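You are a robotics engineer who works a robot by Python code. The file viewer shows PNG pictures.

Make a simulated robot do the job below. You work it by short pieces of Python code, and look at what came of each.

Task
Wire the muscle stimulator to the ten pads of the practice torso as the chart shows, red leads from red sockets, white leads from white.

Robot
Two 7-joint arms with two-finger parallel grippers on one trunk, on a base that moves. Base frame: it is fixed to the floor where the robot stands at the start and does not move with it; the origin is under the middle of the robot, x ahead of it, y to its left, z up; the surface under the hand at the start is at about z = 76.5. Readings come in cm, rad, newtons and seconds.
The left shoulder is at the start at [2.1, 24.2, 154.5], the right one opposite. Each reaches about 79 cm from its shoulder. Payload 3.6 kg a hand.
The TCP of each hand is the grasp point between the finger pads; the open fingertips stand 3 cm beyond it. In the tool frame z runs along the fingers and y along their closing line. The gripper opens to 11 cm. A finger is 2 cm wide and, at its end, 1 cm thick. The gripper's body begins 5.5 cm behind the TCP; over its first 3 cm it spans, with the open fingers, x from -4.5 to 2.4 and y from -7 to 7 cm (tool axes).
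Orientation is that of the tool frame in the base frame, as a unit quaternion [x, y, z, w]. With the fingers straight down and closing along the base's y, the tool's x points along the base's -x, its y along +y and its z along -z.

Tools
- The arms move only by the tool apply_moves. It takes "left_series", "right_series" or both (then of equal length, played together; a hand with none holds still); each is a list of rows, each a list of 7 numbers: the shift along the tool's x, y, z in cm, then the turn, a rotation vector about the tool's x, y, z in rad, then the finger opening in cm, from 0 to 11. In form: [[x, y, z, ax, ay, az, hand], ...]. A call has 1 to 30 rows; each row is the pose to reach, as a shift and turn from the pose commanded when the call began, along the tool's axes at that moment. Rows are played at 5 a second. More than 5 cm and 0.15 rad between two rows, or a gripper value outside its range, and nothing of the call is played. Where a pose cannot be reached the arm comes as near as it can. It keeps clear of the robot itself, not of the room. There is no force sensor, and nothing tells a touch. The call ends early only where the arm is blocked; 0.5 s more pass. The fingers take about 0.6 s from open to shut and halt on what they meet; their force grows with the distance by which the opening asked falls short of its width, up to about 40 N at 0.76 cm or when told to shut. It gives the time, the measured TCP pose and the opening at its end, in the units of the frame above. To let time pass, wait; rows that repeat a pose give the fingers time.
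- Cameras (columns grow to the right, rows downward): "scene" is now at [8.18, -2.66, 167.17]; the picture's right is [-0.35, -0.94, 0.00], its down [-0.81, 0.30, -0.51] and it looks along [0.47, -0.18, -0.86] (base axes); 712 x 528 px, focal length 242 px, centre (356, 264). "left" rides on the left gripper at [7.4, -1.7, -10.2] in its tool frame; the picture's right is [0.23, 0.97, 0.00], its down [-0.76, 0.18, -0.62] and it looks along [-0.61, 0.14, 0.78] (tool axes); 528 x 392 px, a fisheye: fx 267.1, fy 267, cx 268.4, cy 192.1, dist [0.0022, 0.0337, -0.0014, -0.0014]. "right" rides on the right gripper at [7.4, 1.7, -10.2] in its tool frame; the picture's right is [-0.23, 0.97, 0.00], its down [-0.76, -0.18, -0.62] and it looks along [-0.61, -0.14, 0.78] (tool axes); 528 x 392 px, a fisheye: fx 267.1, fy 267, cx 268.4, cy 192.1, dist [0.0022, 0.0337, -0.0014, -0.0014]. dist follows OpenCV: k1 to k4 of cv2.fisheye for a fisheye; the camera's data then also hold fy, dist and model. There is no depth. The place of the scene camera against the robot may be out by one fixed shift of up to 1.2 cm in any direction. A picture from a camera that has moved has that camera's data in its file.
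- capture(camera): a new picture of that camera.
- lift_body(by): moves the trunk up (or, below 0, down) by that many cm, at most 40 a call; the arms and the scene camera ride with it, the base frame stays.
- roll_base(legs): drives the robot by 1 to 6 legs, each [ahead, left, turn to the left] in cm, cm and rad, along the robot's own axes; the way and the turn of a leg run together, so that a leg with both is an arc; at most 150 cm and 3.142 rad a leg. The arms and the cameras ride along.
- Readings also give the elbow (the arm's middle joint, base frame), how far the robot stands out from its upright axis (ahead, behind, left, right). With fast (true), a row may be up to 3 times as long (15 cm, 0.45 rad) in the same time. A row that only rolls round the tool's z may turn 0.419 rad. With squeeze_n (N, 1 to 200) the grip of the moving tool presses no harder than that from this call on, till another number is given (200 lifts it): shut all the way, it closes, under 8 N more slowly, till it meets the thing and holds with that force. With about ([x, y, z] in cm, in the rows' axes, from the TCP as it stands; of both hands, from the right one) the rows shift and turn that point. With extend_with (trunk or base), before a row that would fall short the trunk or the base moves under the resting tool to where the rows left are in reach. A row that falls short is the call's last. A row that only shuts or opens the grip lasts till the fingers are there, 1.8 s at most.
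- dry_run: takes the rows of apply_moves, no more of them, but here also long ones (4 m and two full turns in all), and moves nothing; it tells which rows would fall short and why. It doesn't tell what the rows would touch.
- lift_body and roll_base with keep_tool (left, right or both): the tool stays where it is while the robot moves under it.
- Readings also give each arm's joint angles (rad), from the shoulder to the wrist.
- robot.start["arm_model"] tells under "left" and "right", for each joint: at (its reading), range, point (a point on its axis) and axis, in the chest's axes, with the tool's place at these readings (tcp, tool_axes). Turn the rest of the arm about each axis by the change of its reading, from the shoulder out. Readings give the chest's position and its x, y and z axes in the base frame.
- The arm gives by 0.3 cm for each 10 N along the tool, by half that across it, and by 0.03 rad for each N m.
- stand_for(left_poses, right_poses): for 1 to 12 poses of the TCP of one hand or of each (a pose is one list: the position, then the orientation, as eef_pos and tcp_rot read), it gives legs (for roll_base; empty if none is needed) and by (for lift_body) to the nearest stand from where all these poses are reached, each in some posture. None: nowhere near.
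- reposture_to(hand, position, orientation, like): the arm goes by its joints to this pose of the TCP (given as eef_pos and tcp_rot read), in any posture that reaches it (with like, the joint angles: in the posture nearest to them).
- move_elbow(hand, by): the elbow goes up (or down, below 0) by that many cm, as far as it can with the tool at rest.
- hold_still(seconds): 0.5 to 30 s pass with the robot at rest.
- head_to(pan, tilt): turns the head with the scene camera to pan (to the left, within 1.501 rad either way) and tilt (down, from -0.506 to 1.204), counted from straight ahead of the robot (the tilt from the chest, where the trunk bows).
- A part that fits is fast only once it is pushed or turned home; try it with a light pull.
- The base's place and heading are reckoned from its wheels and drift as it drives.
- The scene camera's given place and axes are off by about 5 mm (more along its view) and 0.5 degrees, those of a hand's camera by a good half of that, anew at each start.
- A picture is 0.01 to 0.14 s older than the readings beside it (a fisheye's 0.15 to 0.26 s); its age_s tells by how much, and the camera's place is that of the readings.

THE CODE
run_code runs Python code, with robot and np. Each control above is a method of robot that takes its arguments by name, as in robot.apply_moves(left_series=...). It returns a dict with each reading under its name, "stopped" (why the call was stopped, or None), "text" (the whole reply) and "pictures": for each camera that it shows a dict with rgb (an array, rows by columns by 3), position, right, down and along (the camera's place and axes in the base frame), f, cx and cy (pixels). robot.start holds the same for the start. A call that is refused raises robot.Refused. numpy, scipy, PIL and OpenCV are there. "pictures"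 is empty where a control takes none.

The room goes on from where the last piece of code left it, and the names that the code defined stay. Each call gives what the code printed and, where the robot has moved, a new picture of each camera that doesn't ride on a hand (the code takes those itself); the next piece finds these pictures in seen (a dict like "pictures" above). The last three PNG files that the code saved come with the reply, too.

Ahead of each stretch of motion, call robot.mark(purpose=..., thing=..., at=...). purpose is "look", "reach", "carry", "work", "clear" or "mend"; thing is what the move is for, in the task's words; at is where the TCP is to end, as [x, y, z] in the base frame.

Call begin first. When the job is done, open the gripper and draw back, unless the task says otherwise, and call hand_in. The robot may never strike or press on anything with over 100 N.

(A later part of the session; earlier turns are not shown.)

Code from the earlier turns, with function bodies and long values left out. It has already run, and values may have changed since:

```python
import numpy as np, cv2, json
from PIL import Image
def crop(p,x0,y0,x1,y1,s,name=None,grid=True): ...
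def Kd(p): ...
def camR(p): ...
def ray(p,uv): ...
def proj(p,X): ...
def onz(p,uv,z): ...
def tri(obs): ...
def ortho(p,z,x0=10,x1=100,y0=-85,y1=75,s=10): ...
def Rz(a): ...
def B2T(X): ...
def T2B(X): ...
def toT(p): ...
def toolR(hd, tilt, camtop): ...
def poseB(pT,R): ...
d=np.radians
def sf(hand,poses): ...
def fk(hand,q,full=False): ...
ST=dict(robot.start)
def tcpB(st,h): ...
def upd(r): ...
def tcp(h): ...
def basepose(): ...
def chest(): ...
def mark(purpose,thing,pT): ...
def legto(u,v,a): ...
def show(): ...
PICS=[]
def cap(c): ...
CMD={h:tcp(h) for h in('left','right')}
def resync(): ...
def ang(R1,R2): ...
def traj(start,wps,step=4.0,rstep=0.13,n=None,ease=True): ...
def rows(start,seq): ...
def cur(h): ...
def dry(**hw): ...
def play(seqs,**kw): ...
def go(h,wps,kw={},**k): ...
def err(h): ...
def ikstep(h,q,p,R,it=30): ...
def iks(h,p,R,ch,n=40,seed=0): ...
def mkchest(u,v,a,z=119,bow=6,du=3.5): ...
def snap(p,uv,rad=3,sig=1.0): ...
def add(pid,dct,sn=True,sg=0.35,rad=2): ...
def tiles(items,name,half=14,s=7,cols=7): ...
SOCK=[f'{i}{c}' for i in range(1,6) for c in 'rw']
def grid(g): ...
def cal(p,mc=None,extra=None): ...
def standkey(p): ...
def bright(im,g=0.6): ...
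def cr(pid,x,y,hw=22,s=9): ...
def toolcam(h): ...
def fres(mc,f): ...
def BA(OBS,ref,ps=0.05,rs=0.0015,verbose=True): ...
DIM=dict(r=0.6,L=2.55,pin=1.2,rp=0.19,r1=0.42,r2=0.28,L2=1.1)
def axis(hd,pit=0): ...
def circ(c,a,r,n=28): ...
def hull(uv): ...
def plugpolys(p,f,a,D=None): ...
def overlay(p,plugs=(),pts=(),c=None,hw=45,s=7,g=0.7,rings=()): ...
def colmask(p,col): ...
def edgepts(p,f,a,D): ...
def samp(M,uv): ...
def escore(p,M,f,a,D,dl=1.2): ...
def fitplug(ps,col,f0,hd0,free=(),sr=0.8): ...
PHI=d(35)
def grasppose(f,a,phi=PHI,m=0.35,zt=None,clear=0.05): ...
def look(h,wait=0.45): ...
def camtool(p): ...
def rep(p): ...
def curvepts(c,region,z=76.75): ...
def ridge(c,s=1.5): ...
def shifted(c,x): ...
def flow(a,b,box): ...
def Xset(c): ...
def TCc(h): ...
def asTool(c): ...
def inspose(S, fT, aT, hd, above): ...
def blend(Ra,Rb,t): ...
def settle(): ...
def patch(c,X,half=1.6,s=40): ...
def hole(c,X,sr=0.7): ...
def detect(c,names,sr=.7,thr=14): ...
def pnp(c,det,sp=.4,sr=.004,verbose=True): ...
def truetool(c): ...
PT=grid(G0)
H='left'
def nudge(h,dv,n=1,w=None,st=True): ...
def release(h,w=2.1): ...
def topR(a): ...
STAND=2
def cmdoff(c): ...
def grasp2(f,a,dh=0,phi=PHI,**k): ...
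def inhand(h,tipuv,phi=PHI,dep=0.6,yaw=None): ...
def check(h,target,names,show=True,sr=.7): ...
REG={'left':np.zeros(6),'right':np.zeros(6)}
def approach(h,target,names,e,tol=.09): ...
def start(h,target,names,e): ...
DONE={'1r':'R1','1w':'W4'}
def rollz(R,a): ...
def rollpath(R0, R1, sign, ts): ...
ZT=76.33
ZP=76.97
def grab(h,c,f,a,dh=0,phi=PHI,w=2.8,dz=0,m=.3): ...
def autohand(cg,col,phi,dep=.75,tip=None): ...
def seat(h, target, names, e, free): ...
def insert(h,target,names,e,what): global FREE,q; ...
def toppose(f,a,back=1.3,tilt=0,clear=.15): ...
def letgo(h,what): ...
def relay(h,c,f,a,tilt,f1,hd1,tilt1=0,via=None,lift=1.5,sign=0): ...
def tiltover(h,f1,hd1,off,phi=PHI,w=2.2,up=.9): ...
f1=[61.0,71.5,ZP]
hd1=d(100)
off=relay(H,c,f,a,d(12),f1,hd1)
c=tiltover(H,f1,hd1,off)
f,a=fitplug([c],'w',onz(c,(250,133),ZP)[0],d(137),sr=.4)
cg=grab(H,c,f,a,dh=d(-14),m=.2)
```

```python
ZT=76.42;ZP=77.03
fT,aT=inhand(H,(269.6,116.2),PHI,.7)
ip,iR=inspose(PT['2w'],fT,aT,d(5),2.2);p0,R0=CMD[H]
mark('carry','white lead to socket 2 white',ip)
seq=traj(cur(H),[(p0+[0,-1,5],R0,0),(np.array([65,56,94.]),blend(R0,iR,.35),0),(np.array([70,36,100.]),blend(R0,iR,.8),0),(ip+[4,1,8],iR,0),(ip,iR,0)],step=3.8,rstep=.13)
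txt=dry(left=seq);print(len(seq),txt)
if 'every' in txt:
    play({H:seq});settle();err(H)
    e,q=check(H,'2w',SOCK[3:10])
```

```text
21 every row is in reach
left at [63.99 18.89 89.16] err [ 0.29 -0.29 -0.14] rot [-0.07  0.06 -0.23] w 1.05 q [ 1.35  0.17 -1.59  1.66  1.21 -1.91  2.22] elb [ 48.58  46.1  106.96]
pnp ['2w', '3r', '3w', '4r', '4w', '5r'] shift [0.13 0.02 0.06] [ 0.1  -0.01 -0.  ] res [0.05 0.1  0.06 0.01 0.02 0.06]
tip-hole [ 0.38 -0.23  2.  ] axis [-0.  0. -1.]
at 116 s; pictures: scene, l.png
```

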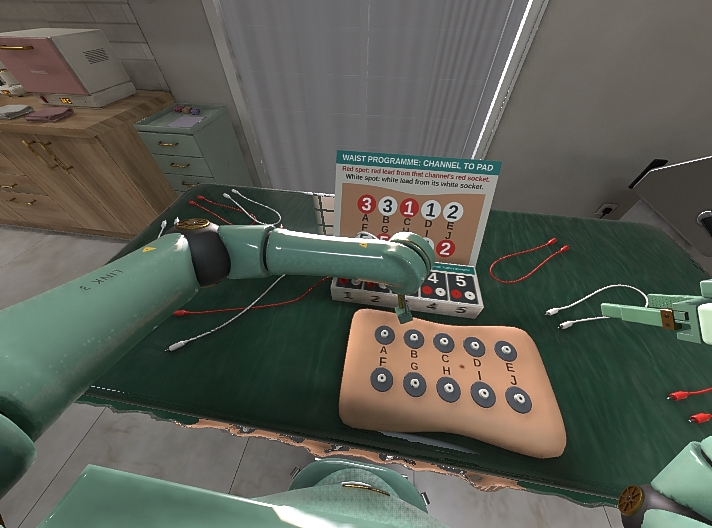

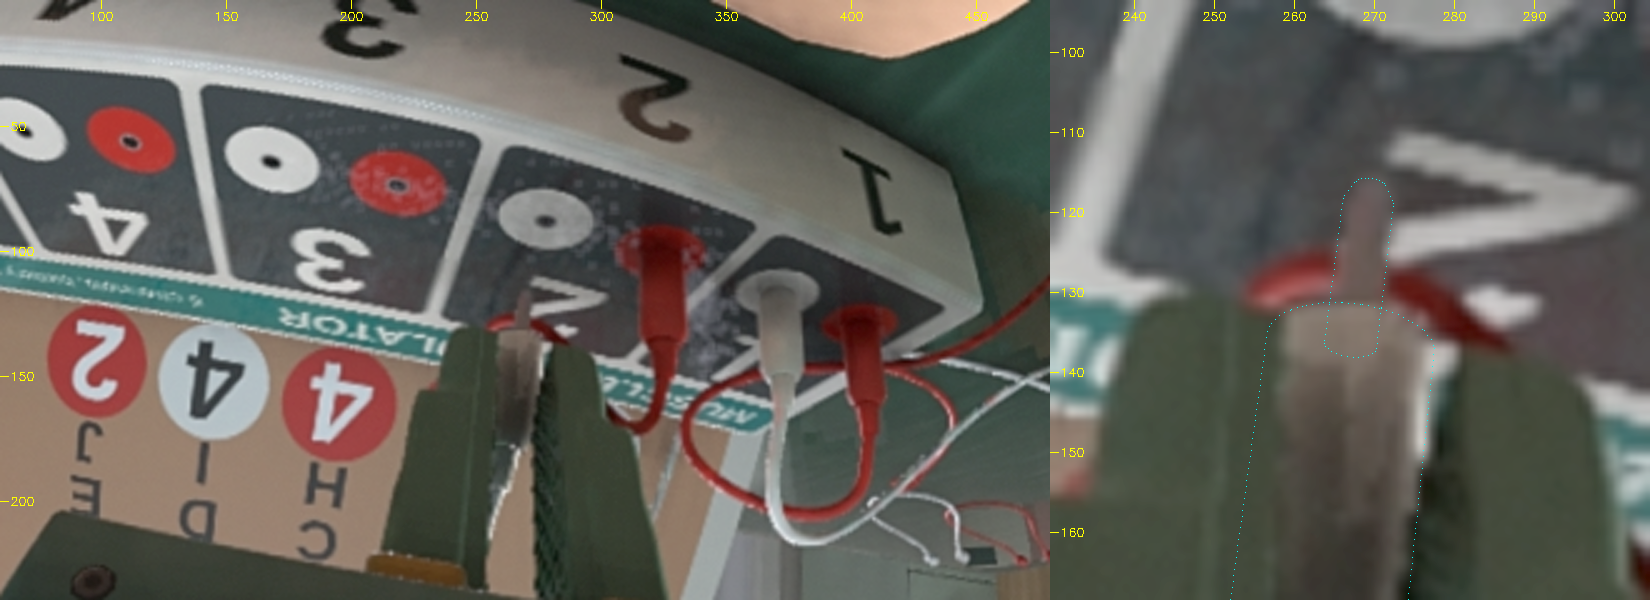

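```python
p0,R0=CMD[H];b=p0-e
play({H:traj(cur(H),[(b+[-2.2,0,1.9],R0,0),(b+[-1.9,0,.6],R0,0),(b+[0,0,.3],R0,0)],step=1.4)});settle()
e,q=check(H,'2w',SOCK[4:10])
```

```text
pnp ['3r', '3w', '4r', '4w', '5r'] shift [ 0.02 -0.05  0.  ] [ 0.19 -0.   -0.08] res [0.07 0.06 0.01 0.03 0.05]
tip-hole [-0.09  0.13  0.23] axis [-0.  0. -1.]
at 119 s; pictures: scene, l.png
```

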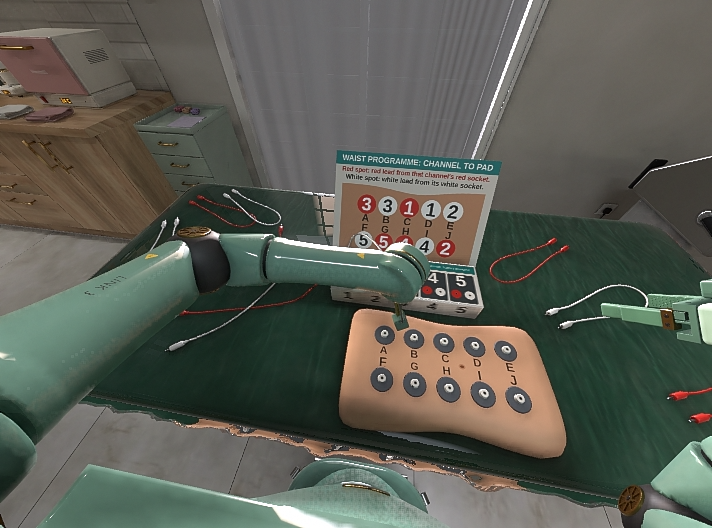

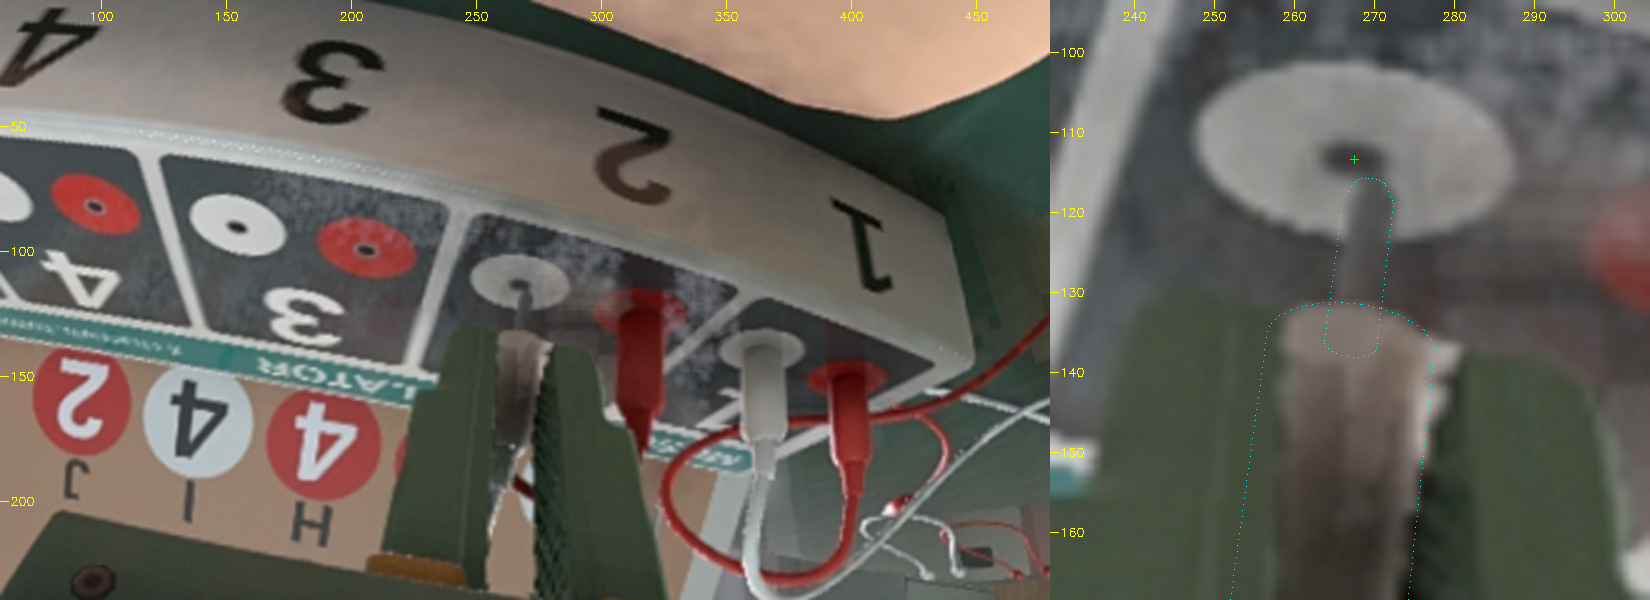

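```python
def finish(h,target,names,e,what):
    global FREE,q
    FREE=CMD[h][0]-e
    mark('work','press '+what,CMD[h][0]+[0,0,-1.8])
    e,q=start(h,target,names,e)
    if e[2]>-.36 or np.hypot(*e[:2])>.3: print('NOT IN');return e,False
    ok=seat(h,target,names,e,FREE);print('HOLDS' if ok else 'CHECK');return e,ok
def insert(h,target,names,e,what):
    e,q=approach(h,target,names,e);return finish(h,target,names,e,what)
e,ok=finish(H,'2w',SOCK[4:10],e,'white plug into socket 2 white')
```

```text
pnp ['3r', '3w', '4r', '4w', '5r'] shift [-0.11  0.04 -0.01] [ 0.07  0.01 -0.02] res [0.04 0.03 0.04 0.02 0.02]
tip-hole [-0.   -0.05 -0.37] axis [ 0. -0. -1.]
pnp ['3r', '3w', '4r', '4w'] shift [0.08 0.07 0.01] [ 0.08 -0.   -0.03] res [0.02 0.03 0.03 0.04]
tip-hole [-0.   -0.05 -1.38] axis [ 0.01 -0.   -1.  ]
pressed: depth -1.38 expected -1.42 give 0.63
pnp ['3r', '3w', '4r', '4w'] shift [ 0.04 -0.04  0.07] [ 0.09 -0.01 -0.04] res [0.06 0.02 0.06 0.04]
tip-hole [-0.03 -0.04 -1.28] axis [-0.01 -0.   -1.  ]
pulled: depth -1.28 give -0.18
CHECK
at 123 s; pictures: scene, l.png
```

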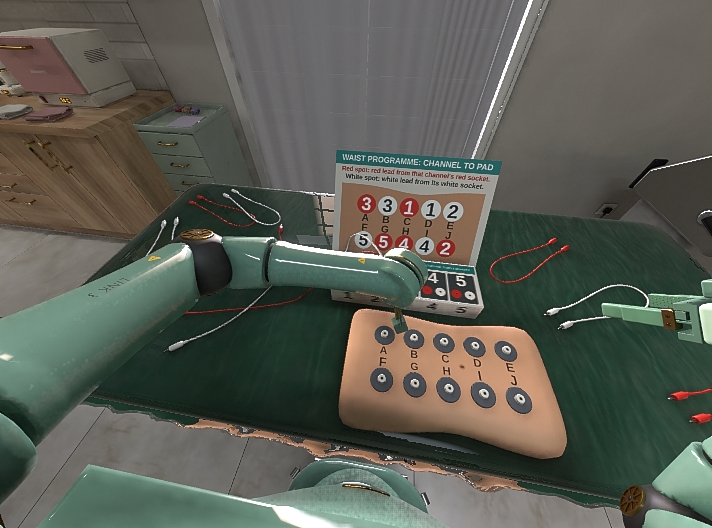

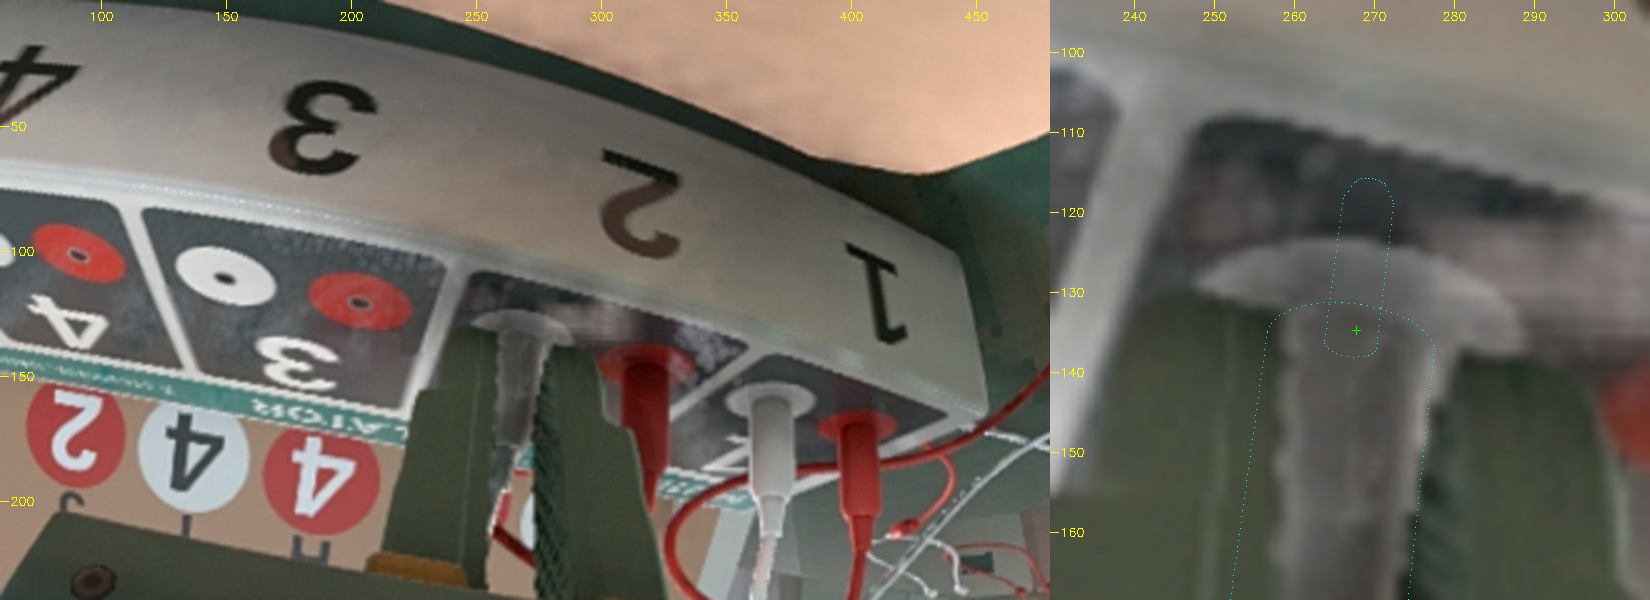

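```python
dn=np.array([0,0,-1.])
pp=shifted(cal(PICS[-2]),REG[H]);pp=pnp(pp,detect(pp,SOCK[4:10]))
seated=lambda ks:[(PT[k],dn) for k in ks]
Image.fromarray(np.hstack([overlay(x,seated(['2w','2r']),c=(290,165),hw=52,s=7,g=.55) for x in (pp,q)])).save('l.png')
Image.fromarray(overlay(q,seated(['1r','1w','2r']),c=(362,178),hw=62,s=8,g=.6)).save('r.png')
print(flow(PICS[-2],PICS[-1],(260,165,272,200)),flow(PICS[-3],PICS[-1],(260,165,272,200)))
```

```text
pnp ['3r', '3w', '4r', '4w'] shift [-0.03  0.05 -0.07] [ 0.08  0.01 -0.04] res [0.02 0.02 0.01 0.04]
[-0.29  0.44] [0.   0.63]
at 123 s; pictures: l.png, r.png
```

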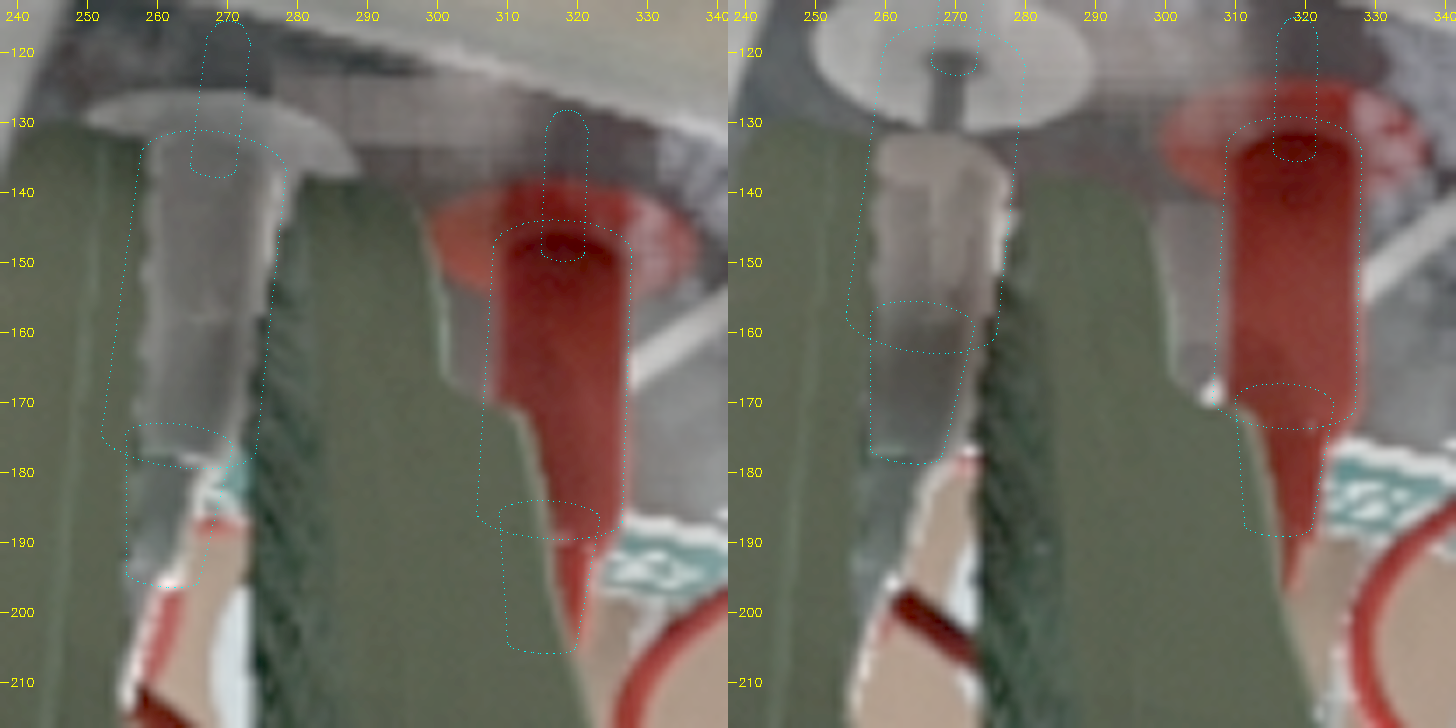

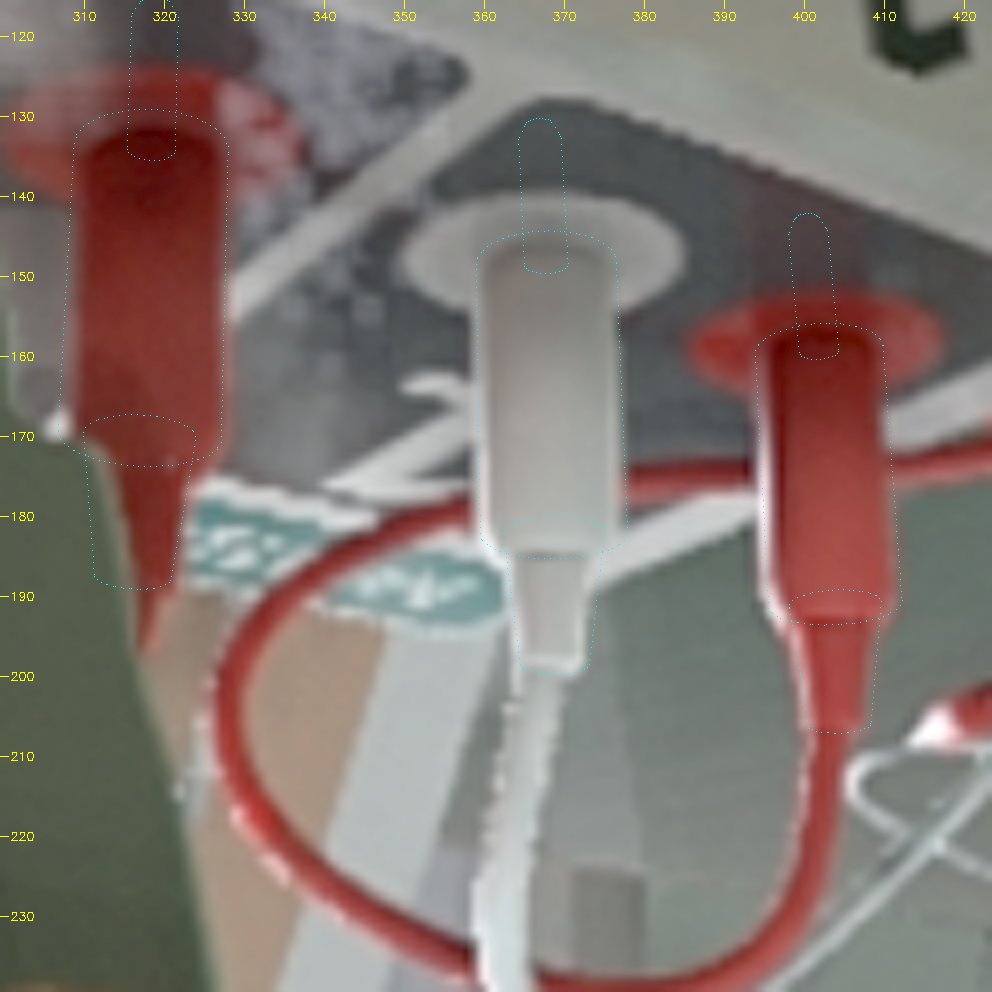

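```python
pl=shifted(cal(PICS[-1]),REG[H]);pl=pnp(pl,detect(pl,SOCK[4:10]))
err(H)
nudge(H,[0,0,.17]);e,q=check(H,'2w',SOCK[4:10],False);err(H);print('give',e[2]-(CMD[H][0]-FREE)[2])
Image.fromarray(np.hstack([overlay(x,seated(['2w','2r']),c=(283,165),hw=45,s=6,g=.55) for x in (pp,pl,q)])).save('l.png')
```

```text
pnp ['3r', '3w', '4r', '4w'] shift [0. 0. 0.] [ 0.09 -0.   -0.04] res [0.06 0.02 0.04 0.03]
left at [63.5  19.04 85.65] err [ 0.08 -0.2  -0.62] rot [-0.25  0.5  -0.37] w 1.05 q [ 1.31  0.17 -1.63  1.64  1.13 -1.83  2.2 ] elb [ 48.17  46.14 105.51]
pnp ['3r', '3w', '4r', '4w'] shift [-0.11  0.01 -0.01] [ 0.12  0.   -0.04] res [0.06 0.04 0.06 0.07]
tip-hole [-0.02 -0.05 -1.19] axis [-0.01 -0.   -1.  ]
left at [63.58 19.13 85.85] err [ 0.17 -0.11 -0.59] rot [-0.33  0.37 -0.4 ] w 1.05 q [ 1.31  0.17 -1.63  1.64  1.13 -1.84  2.21] elb [ 48.17  46.14 105.51]
give -0.25493053092922935
at 124 s; pictures: scene, l.png
```

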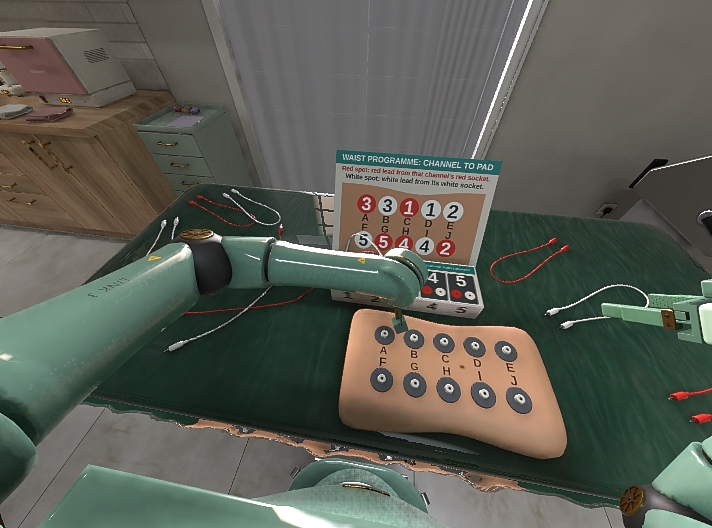

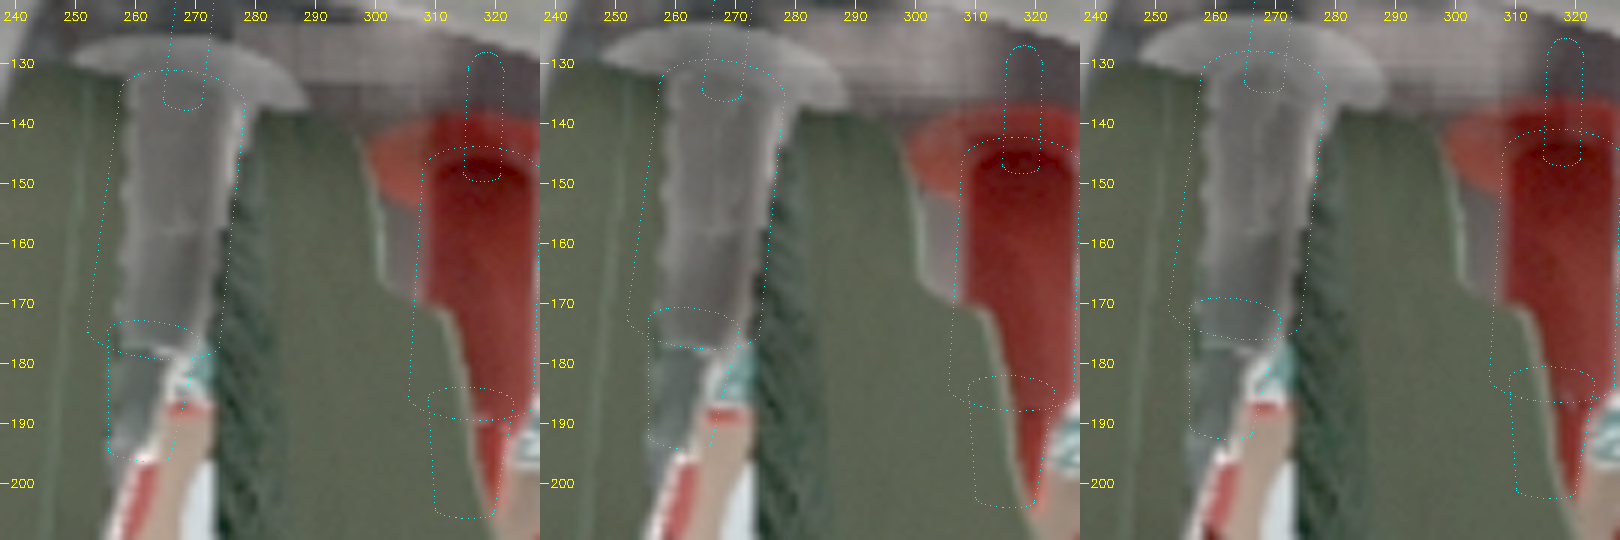

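```python
NM=SOCK[4:10]
mark('work','press white plug home again in socket 2 white',CMD[H][0])
nudge(H,[0,0,1.3],n=3);e,q=check(H,'2w',NM,False);err(H);print('free give',e-(CMD[H][0]-FREE))
```

```text
pnp ['3r', '3w', '4r', '4w', '5r'] shift [ 0.04  0.05 -0.06] [0.18 0.   0.  ] res [0.11 0.09 0.09 0.02 0.08]
tip-hole [-0.16  0.02  0.45] axis [ 0.  0. -1.]
left at [63.42 19.09 87.54] err [ 0.01 -0.15 -0.2 ] rot [-0.15 -0.07 -0.26] w 1.05 q [ 1.33  0.17 -1.61  1.67  1.17 -1.89  2.23] elb [ 48.27  46.34 106.29]
free give [-0.15  0.06  0.09]
at 125 s; pictures: scene
```

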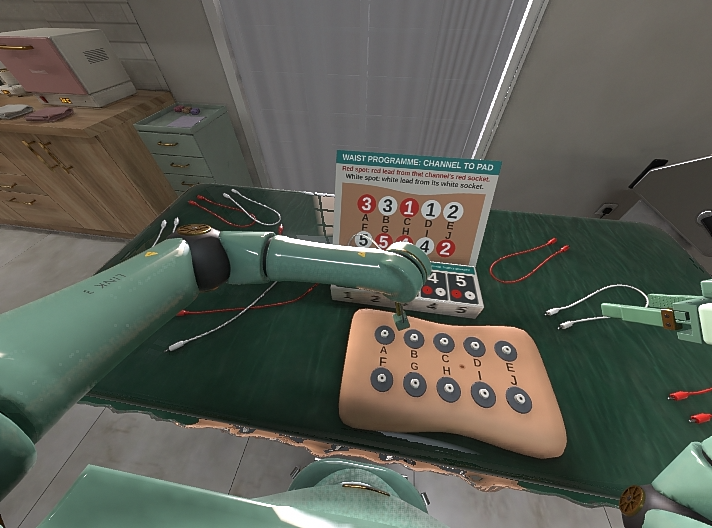

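```python
FREE=CMD[H][0]-e+[0,-.04,0]
for z in (-.6,-1.3,-1.75,-2.2):
    nudge(H,FREE+[0,0,z]-CMD[H][0],n=3 if z==-.6 else 1);e,q=check(H,'2w',NM,False);print('   cmd',z,'give',round(e[2]-z,2))
p1=q
nudge(H,[0,0,FREE[2]+e[2]+.12-CMD[H][0][2]],n=2);e2,q=check(H,'2w',NM,False);print('give',e2[2]-(CMD[H][0]-FREE)[2])
Image.fromarray(np.hstack([overlay(x,seated(['2w','2r']),c=(283,165),hw=45,s=7,g=.55) for x in (p1,q)])).save('l.png')
```

```text
pnp ['3r', '3w', '4r', '4w', '5r'] shift [0.02 0.   0.  ] [ 0.09 -0.    0.02] res [0.05 0.04 0.05 0.07 0.09]
tip-hole [ 0.02 -0.06 -0.45] axis [-0.  0. -1.]
   cmd -0.6 give 0.15
pnp ['3r', '3w', '4r', '4w'] shift [-0.07 -0.1  -0.09] [ 0.11  0.01 -0.02] res [0.08 0.1  0.05 0.07]
tip-hole [ 0.01 -0.06 -0.87] axis [ 0.    0.01 -1.  ]
   cmd -1.3 give 0.43
pnp ['3r', '3w', '4r', '4w'] shift [0.03 0.1  0.  ] [ 0.13 -0.   -0.03] res [0.08 0.03 0.06 0.06]
tip-hole [ 0.01 -0.05 -1.25] axis [ 0.01  0.01 -1.  ]
   cmd -1.75 give 0.5
pnp ['3r', '3w', '4r', '4w'] shift [ 0.06 -0.11  0.05] [ 0.1  -0.01 -0.05] res [0.02 0.04 0.03 0.06]
tip-hole [ 0.01 -0.05 -1.39] axis [ 0.01  0.   -1.  ]
   cmd -2.2 give 0.81
pnp ['3r', '3w', '4r', '4w'] shift [ 0.05  0.04 -0.07] [ 0.1   0.   -0.05] res [0.05 0.01 0.01 0.03]
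tip-hole [-0.   -0.05 -1.38] axis [-0.01  0.   -1.  ]
give -0.10694837022042236
at 131 s; pictures: scene, l.png
```

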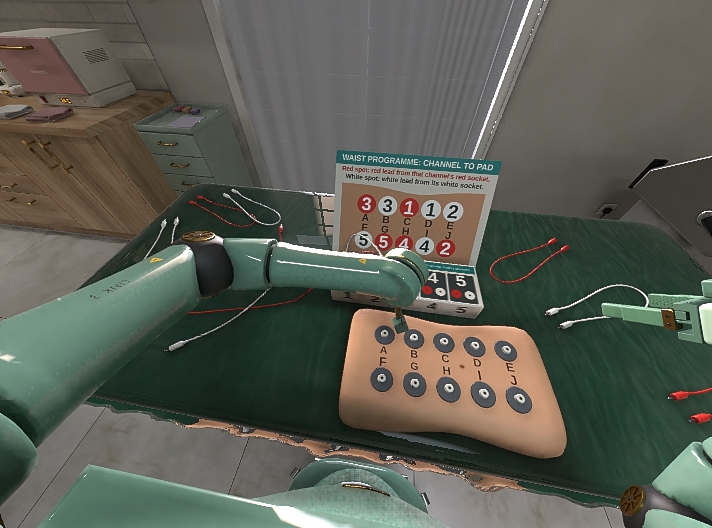

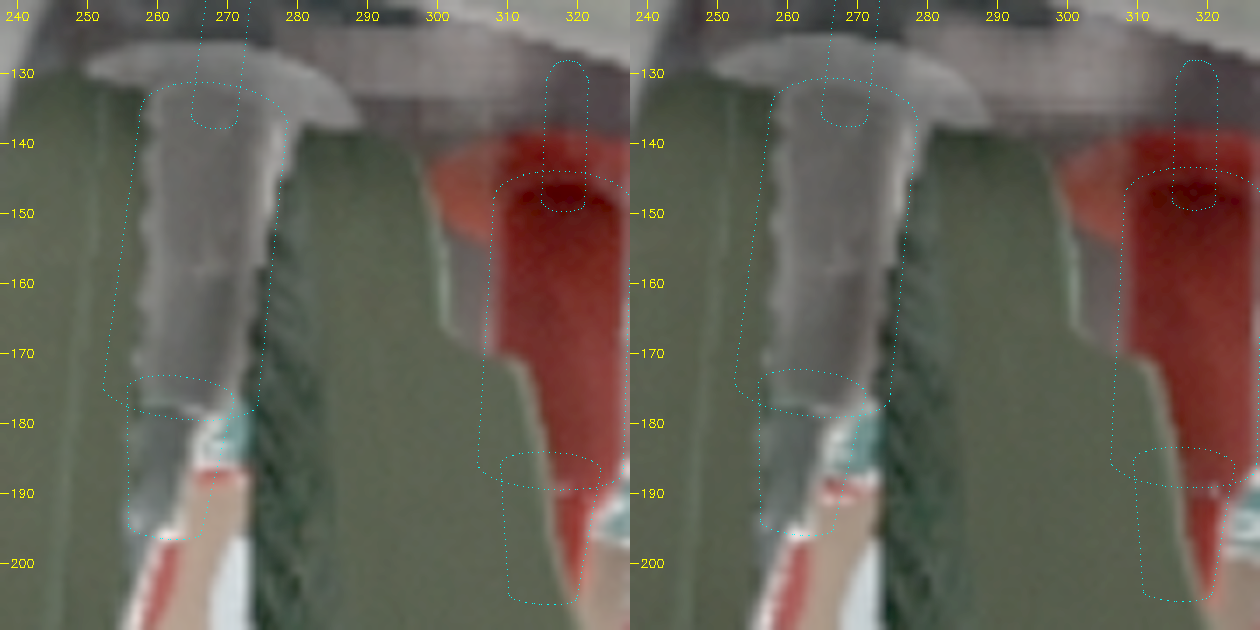

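```python
DONE['2w']='W2'
mark('mend','red plug in socket 2 red, left 1 mm proud',CMD[H][0]+PT['2r']-PT['2w'])
nudge(H,[0,0,-.11],w=2.0,st=False)
p0,R0=CMD[H];hv=R0[:,2]*[1,1,0];hv/=np.linalg.norm(hv);dv=PT['2r']-PT['2w']+[0,0,.15]
play({H:traj(cur(H),[(p0-hv*2.3+[0,0,.4],R0,2),(p0-hv*2.6+dv*.5+[0,0,.4],R0,2),(p0+dv-hv*2.3+[0,0,.3],R0,2.05)],step=1.6)});settle()
e,q=check(H,'2r',SOCK[4:10],False)
Image.fromarray(overlay(q,seated(['2w','2r','1w']),c=(268,150),hw=80,s=5,g=.6)).save('l.png')
```

```text
pnp ['3r', '3w', '4r', '4w'] shift [-0.04  0.02  0.17] [ 0.01 -0.01 -0.02] res [0.02 0.03 0.03 0.01]
tip-hole [-2.08 -0.19 -0.92] axis [-0.  0. -1.]
at 134 s; pictures: scene, l.png
```

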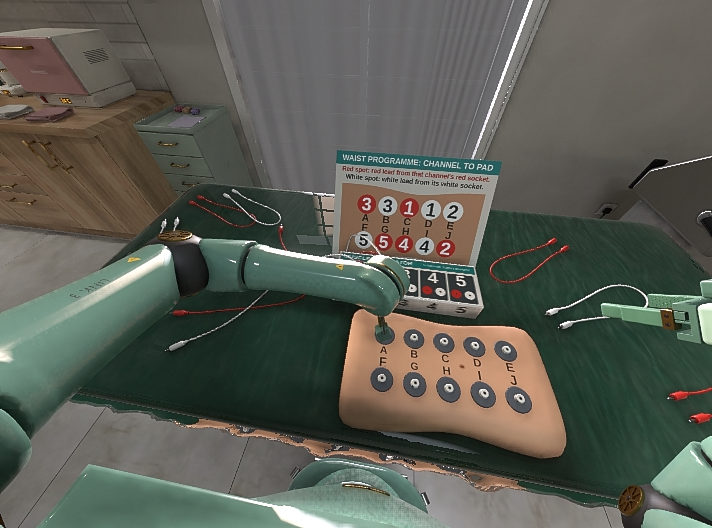

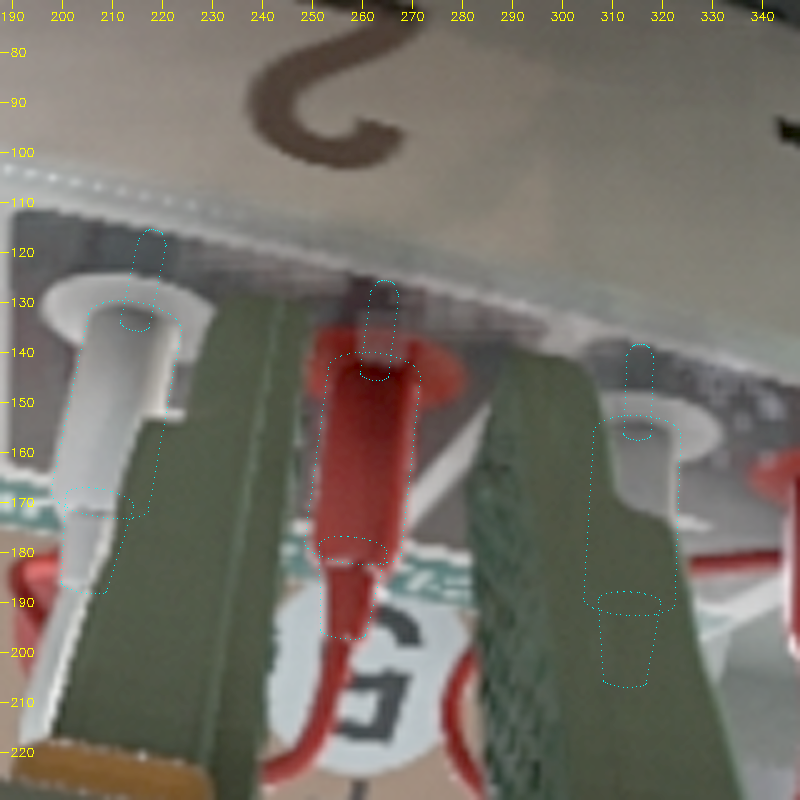

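```python
nudge(H,np.array([.05,0.02,-1.27])-e,n=3,st=False)
play({H:[(CMD[H][0],CMD[H][1],0)]});print(ST['left_width'])
fT,aT=inhand(H,(270.6,116.5),PHI,.72)
e0,q=check(H,'2r',SOCK[4:10],False)
nudge(H,[0,0,1.6],n=3);e,q=check(H,'2r',SOCK[4:10])
```

```text
1.02
pnp ['3r', '3w', '4r', '4w'] shift [-0.19 -0.06  0.02] [ 0.09  0.01 -0.07] res [0.03 0.03 0.04 0.04]
tip-hole [-0.12  0.03 -1.26] axis [-0.    0.02 -1.  ]
pnp ['3r', '3w', '4r', '4w'] shift [ 0.22 -0.02 -0.07] [ 0.13 -0.01 -0.05] res [0.06 0.05 0.02 0.06]
tip-hole [ 0.02 -0.06  0.42] axis [-0.    0.02 -1.  ]
at 138 s; pictures: scene, l.png
```

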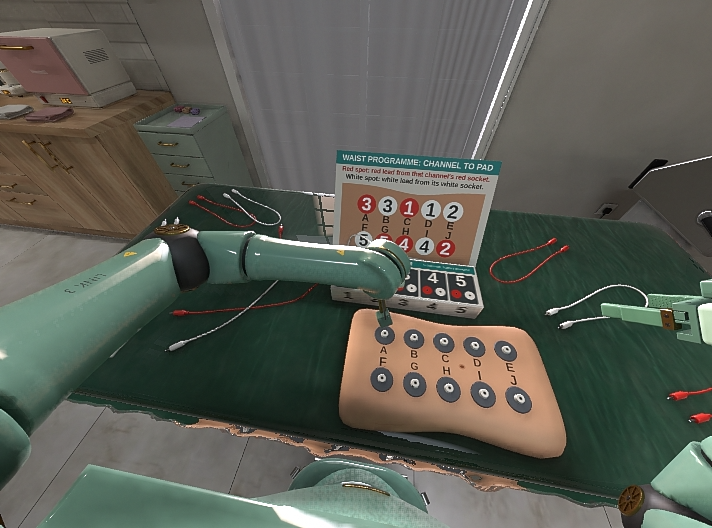

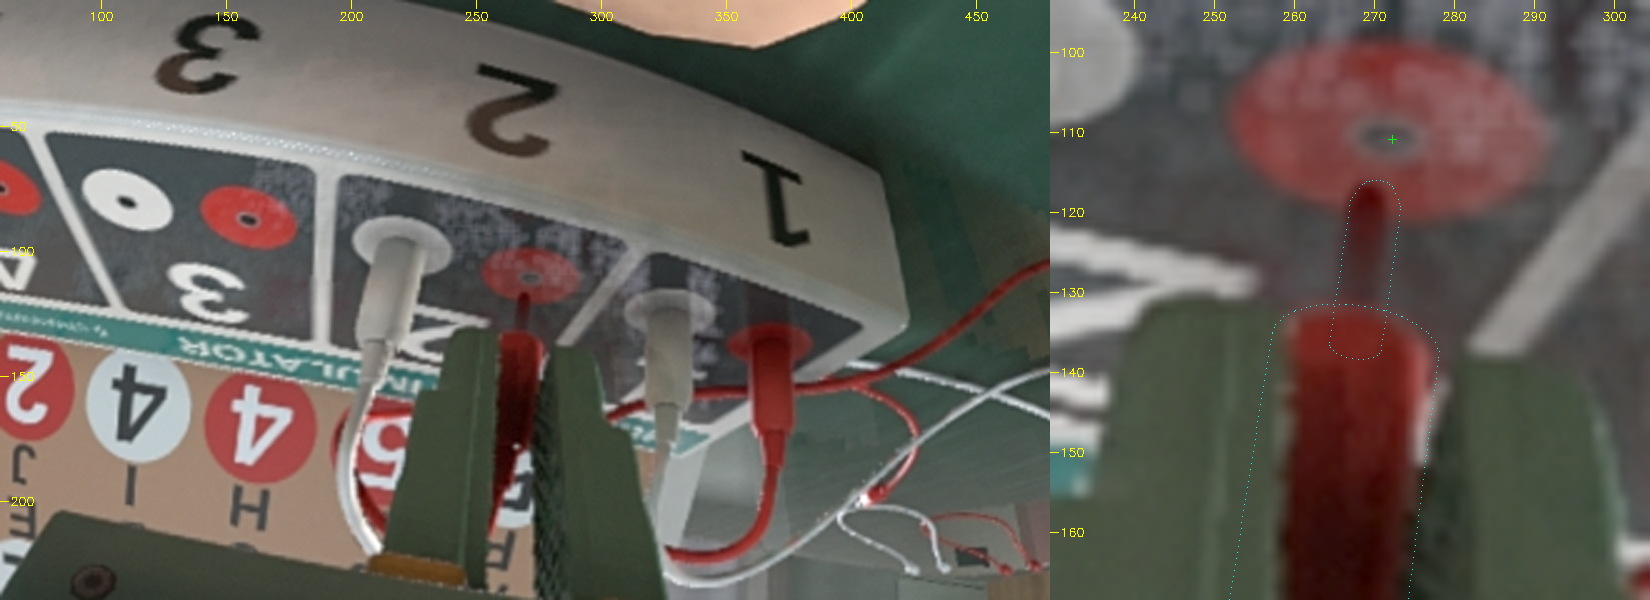

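```python
def seat(h,target,names,e,free):
    global q
    p0,R0=CMD[h];hv=R0[:,2]*[1,1,0];hv/=np.linalg.norm(hv)
    home=-(1.41+0.55*(e@hv))
    tgt=free+np.array([e[0]*.8,e[1]*.8,home-.82])
    nudge(h,tgt-p0,n=3);e1,q=check(h,target,names,False)
    print('pressed: depth',round(e1[2],2),'expected',round(-(1.41+.55*(e1@hv)),2),'give',round(e1[2]-(CMD[h][0]-free)[2],2))
    if e1[2]>-(1.41+.55*(e1@hv))+.14: print('NOT HOME');check(h,target,names);return False
    nudge(h,[0,0,(free[2]+e1[2]+.12)-CMD[h][0][2]],n=2);e2,q=check(h,target,names)
    print('pulled: depth',round(e2[2],2),'give',round(e2[2]-(CMD[h][0]-free)[2],2))
    return e2[2]<e1[2]+.055
def tiphole(q,target):
    t,R=truetool(q);return t+R@(fT+DIM['pin']*aT)-PT[target]
fT,aT=inhand(H,(270.3,117.0),PHI,.62);e=tiphole(q,'2r');print(e)
e,ok=finish(H,'2r',SOCK[4:10],e,'red plug home in socket 2 red')
```

```text
[ 0.12 -0.06  0.39]
pnp ['3r', '3w', '4r', '4w'] shift [-0.05  0.16 -0.08] [ 0.08  0.01 -0.  ] res [0.05 0.03 0.07 0.07]
tip-hole [ 0.02  0.02 -0.61] axis [ 0.    0.02 -1.  ]
pnp ['3r', '3w', '4r', '4w'] shift [-0.   -0.12  0.05] [ 0.11 -0.01 -0.04] res [0.07 0.09 0.02 0.05]
tip-hole [ 0.01  0.03 -1.4 ] axis [ 0.02  0.02 -1.  ]
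pressed: depth -1.4 expected -1.42 give 0.84
pnp ['3r', '3w', '4r', '4w'] shift [ 0.01  0.02 -0.03] [ 0.05  0.   -0.01] res [0.04 0.06 0.05 0.  ]
tip-hole [-0.02  0.03 -1.39] axis [-0.    0.02 -1.  ]
pulled: depth -1.39 give -0.1
HOLDS
at 142 s; pictures: scene, l.png
```

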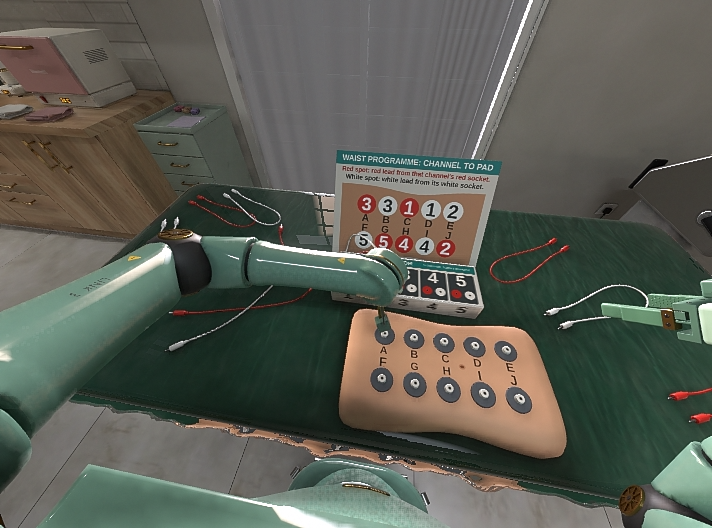

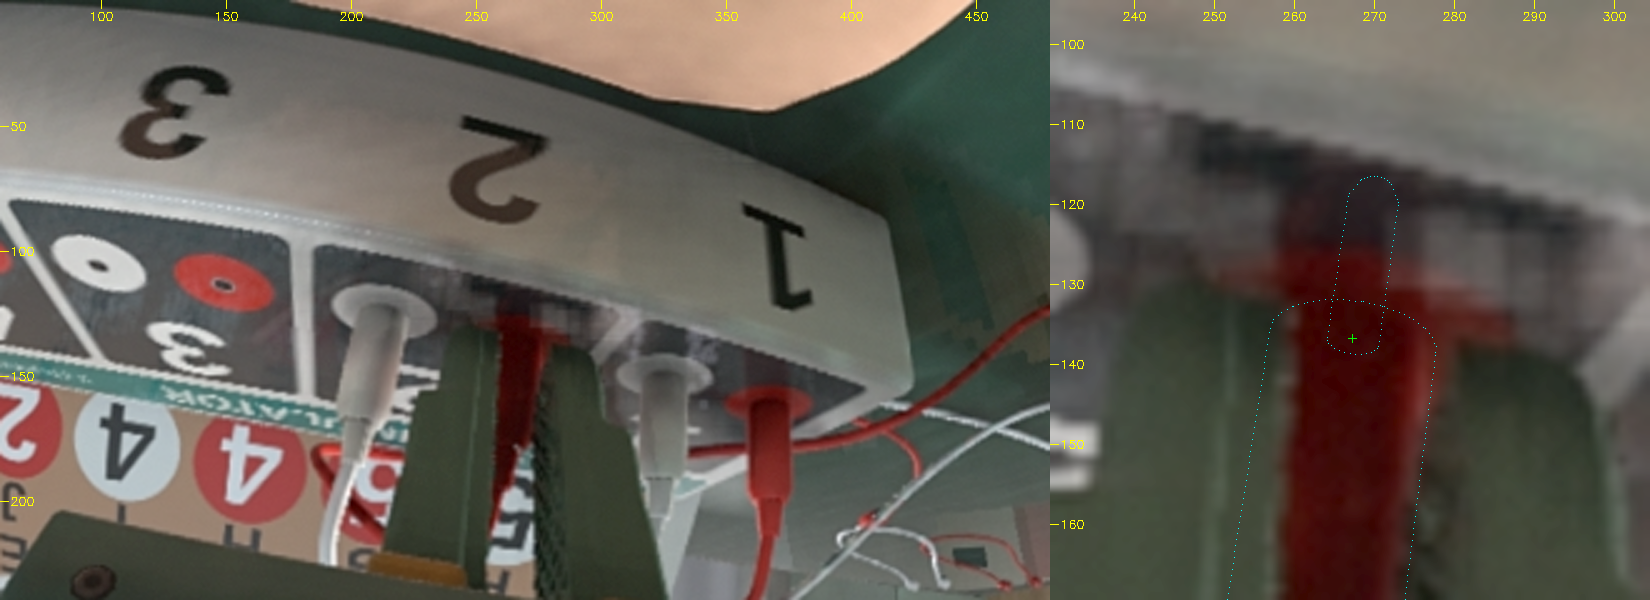

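```python
def letgo(h,what):
    mark('clear',what,CMD[h][0]+[-2,0,4]);nudge(h,[0,0,-.12],w=2.0,st=False)
    p0,R0=CMD[h];hv=R0[:,2]*[1,1,0];hv/=np.linalg.norm(hv)
    return p0,R0,[(p0-hv*1.9+[0,0,2.6],R0,2.0)],hv
c5=cal(PICS[5])
print('W3 tips',onz(c5,[(443.5,184),(454,192)],77),'R2',onz(c5,[(412.8,142.8),(425.2,147)],77),onz(c5,[(414,158),(426.5,162)],77),'W3 rear',onz(c5,[(442,199),(453,207)],77))
print('W1',onz(c5,[(372.8,136.1),(383.8,150.8),(359,143),(370,159.5)],77))
for nm,f_,hd in [('W3',(104,84.5),50),('R2',(97.7,95),62),('W1',(87.6,93.5),30)]:
    gp,gR=grasppose(np.array([*f_,77.]),axis(d(hd)))
    r=robot.stand_for(left_poses=[poseB(gp,gR),poseB(gp+[-2,-2,8],gR)]);b=basepose()
    L=r['legs'];print(nm,L,r['by'],(b[:2]+Rz(b[2])[:2,:2]@np.array(L[0][:2])) if L else '')
    for bs in [(13,62,-55),(14,66,-45),(13,58,-65),(12,62,-30)]:
        ch=mkchest(bs[0],bs[1],d(bs[2]),118.5,8.6,5.85);sh=ch[0]+ch[1]@[2,24.2,0];print('   ',bs,sh,np.linalg.norm(gp-19*gR[:,2]-sh).round(1))
```

```text
W3 tips [[105.3   86.08  77.  ]
 [108.66  83.9   77.  ]] R2 [[ 98.27  96.47  77.  ]
 [102.18  95.52  77.  ]] [[ 97.26  92.63  77.  ]
 [101.14  91.66  77.  ]] W3 rear [[103.46  82.51  77.  ]
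 [106.94  80.29  77.  ]]
W1 [[86.78 97.68 77.  ]
 [88.75 94.25 77.  ]
 [82.76 95.95 77.  ]
 [84.54 92.25 77.  ]]
W3 [[120.0, 22.5, 0.0], [0.0, 0.0, 0.262]] -10.0 [131.72  41.31]
    (13, 62, -55) [ 37.31  69.47 118.2 ] 61.5
    (14, 66, -45) [ 36.65  77.58 118.2 ] 62.5
    (13, 58, -65) [ 38.24  61.13 118.2 ] 61.3
    (12, 62, -30) [ 30.88  79.04 118.2 ] 67.8
R2 [[0.0, 52.5, 0.0], [0.0, 0.0, -1.047]] -10.0 [11.9  72.03]
    (13, 62, -55) [ 37.31  69.47 118.2 ] 59.4
    (14, 66, -45) [ 36.65  77.58 118.2 ] 59.4
    (13, 58, -65) [ 38.24  61.13 118.2 ] 60.5
    (12, 62, -30) [ 30.88  79.04 118.2 ] 64.5
W1 [[0.0, 30.0, 0.0], [0.0, 0.0, -0.262]] -10.0 [11.77 49.53]
    (13, 62, -55) [ 37.31  69.47 118.2 ] 46.5
    (14, 66, -45) [ 36.65  77.58 118.2 ] 45.2
    (13, 58, -65) [ 38.24  61.13 118.2 ] 49.1
    (12, 62, -30) [ 30.88  79.04 118.2 ] 49.6
at 142 s; pictures: scene
```

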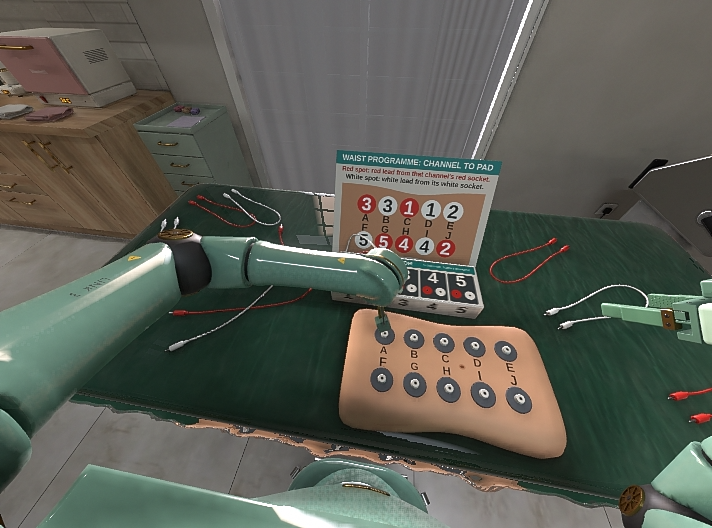

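```python
def ride(p,R,b0,b1):
    # pose at stand b0 that rides to (p,R) at stand b1
    Q=Rz(b0[2]-b1[2]);return Q@(np.array(p)-[b1[0],b1[1],0])+[b0[0],b0[1],0],Q@R
def drive(u,v,a,**k):
    global STAND
    r=upd(robot.roll_base(legs=[legto(u,v,a)],**k));STAND+=1;resync()
    x=[l for l in r['text'].split('\n') if not l.split(':')[0] in r]
    if x: print(x)
p0,R0,wp,hv=letgo(H,'red plug in socket 2 red')
B1=np.array([8,52,d(-58)])
gp,gR=grasppose(np.array([87.5,93.6,ZP]),axis(d(25)))
hp,hR=ride(gp+[-2,-1,12],gR,basepose(),B1);print(hp,np.degrees(np.arctan2(hR[1,2],hR[0,2])))
seq=traj(cur(H),wp+[(p0-hv*5+[0,2,11],blend(R0,hR,.1),2.4),(np.array([52,52,97.]),blend(R0,hR,.55),3),(hp,hR,3)],step=4.4,rstep=.135)
print(len(seq),dry(left=seq))
```

```text
[ 18.32 103.42  90.98] 82.65622532292151
26 every row is in reach
at 142 s; pictures: scene
```

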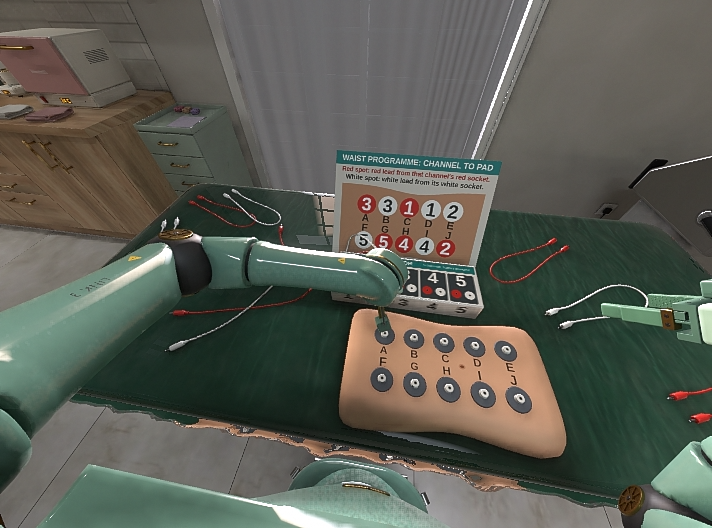

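```python
mark('reach','plug of the white lead at the left edge',gp)
Rs,ro=rollpath(R0,gR,1,[.1,.55]);print(ro)
seq=traj(cur(H),wp+[(p0-hv*4+[0,2,11],Rs[0],2.4),(np.array([68,48,99.]),Rs[1],3),(np.array([79,74,93.]),gR,3)],step=4.2,rstep=.14)
txt=dry(left=seq);print(len(seq),txt)
if 'every' in txt:
    play({H:seq});err(H);s0=look('scene',0)
    drive(*B1,keep_tool='left');show()
    Image.fromarray(bright(crop(s0,100,170,450,400,4),.8)).save('s.png')
```

```text
2.870253418276925
23 every row is in reach
left at [79.   73.82 92.88] err [-0.   -0.18 -0.12] rot [ 0.3   0.04 -0.16] w 3.02 q [ 1.54  1.02 -1.8   1.18  0.77 -0.67 -1.65] elb [ 37.99  68.87 114.43]
t 155.9 base [ 8.78 52.23 -1.01] chest [ 11.65  47.53 118.44] bow 8.6 out [46.2, 30.7, 74.5, 49.0]
left [79.35 73.83 92.91] w 3.02 q [ 1.43  2.1  -1.95  2.06  0.65 -1.33 -0.72] elbow [ 50.09  84.74 121.1 ]
right [-2.75 -4.68 99.96] w 7.98 q [0.39 0.33 0.63 2.27 2.64 2.87 1.44] elbow [-12.94  19.02  90.56]
at 156 s; pictures: scene, s.png
```

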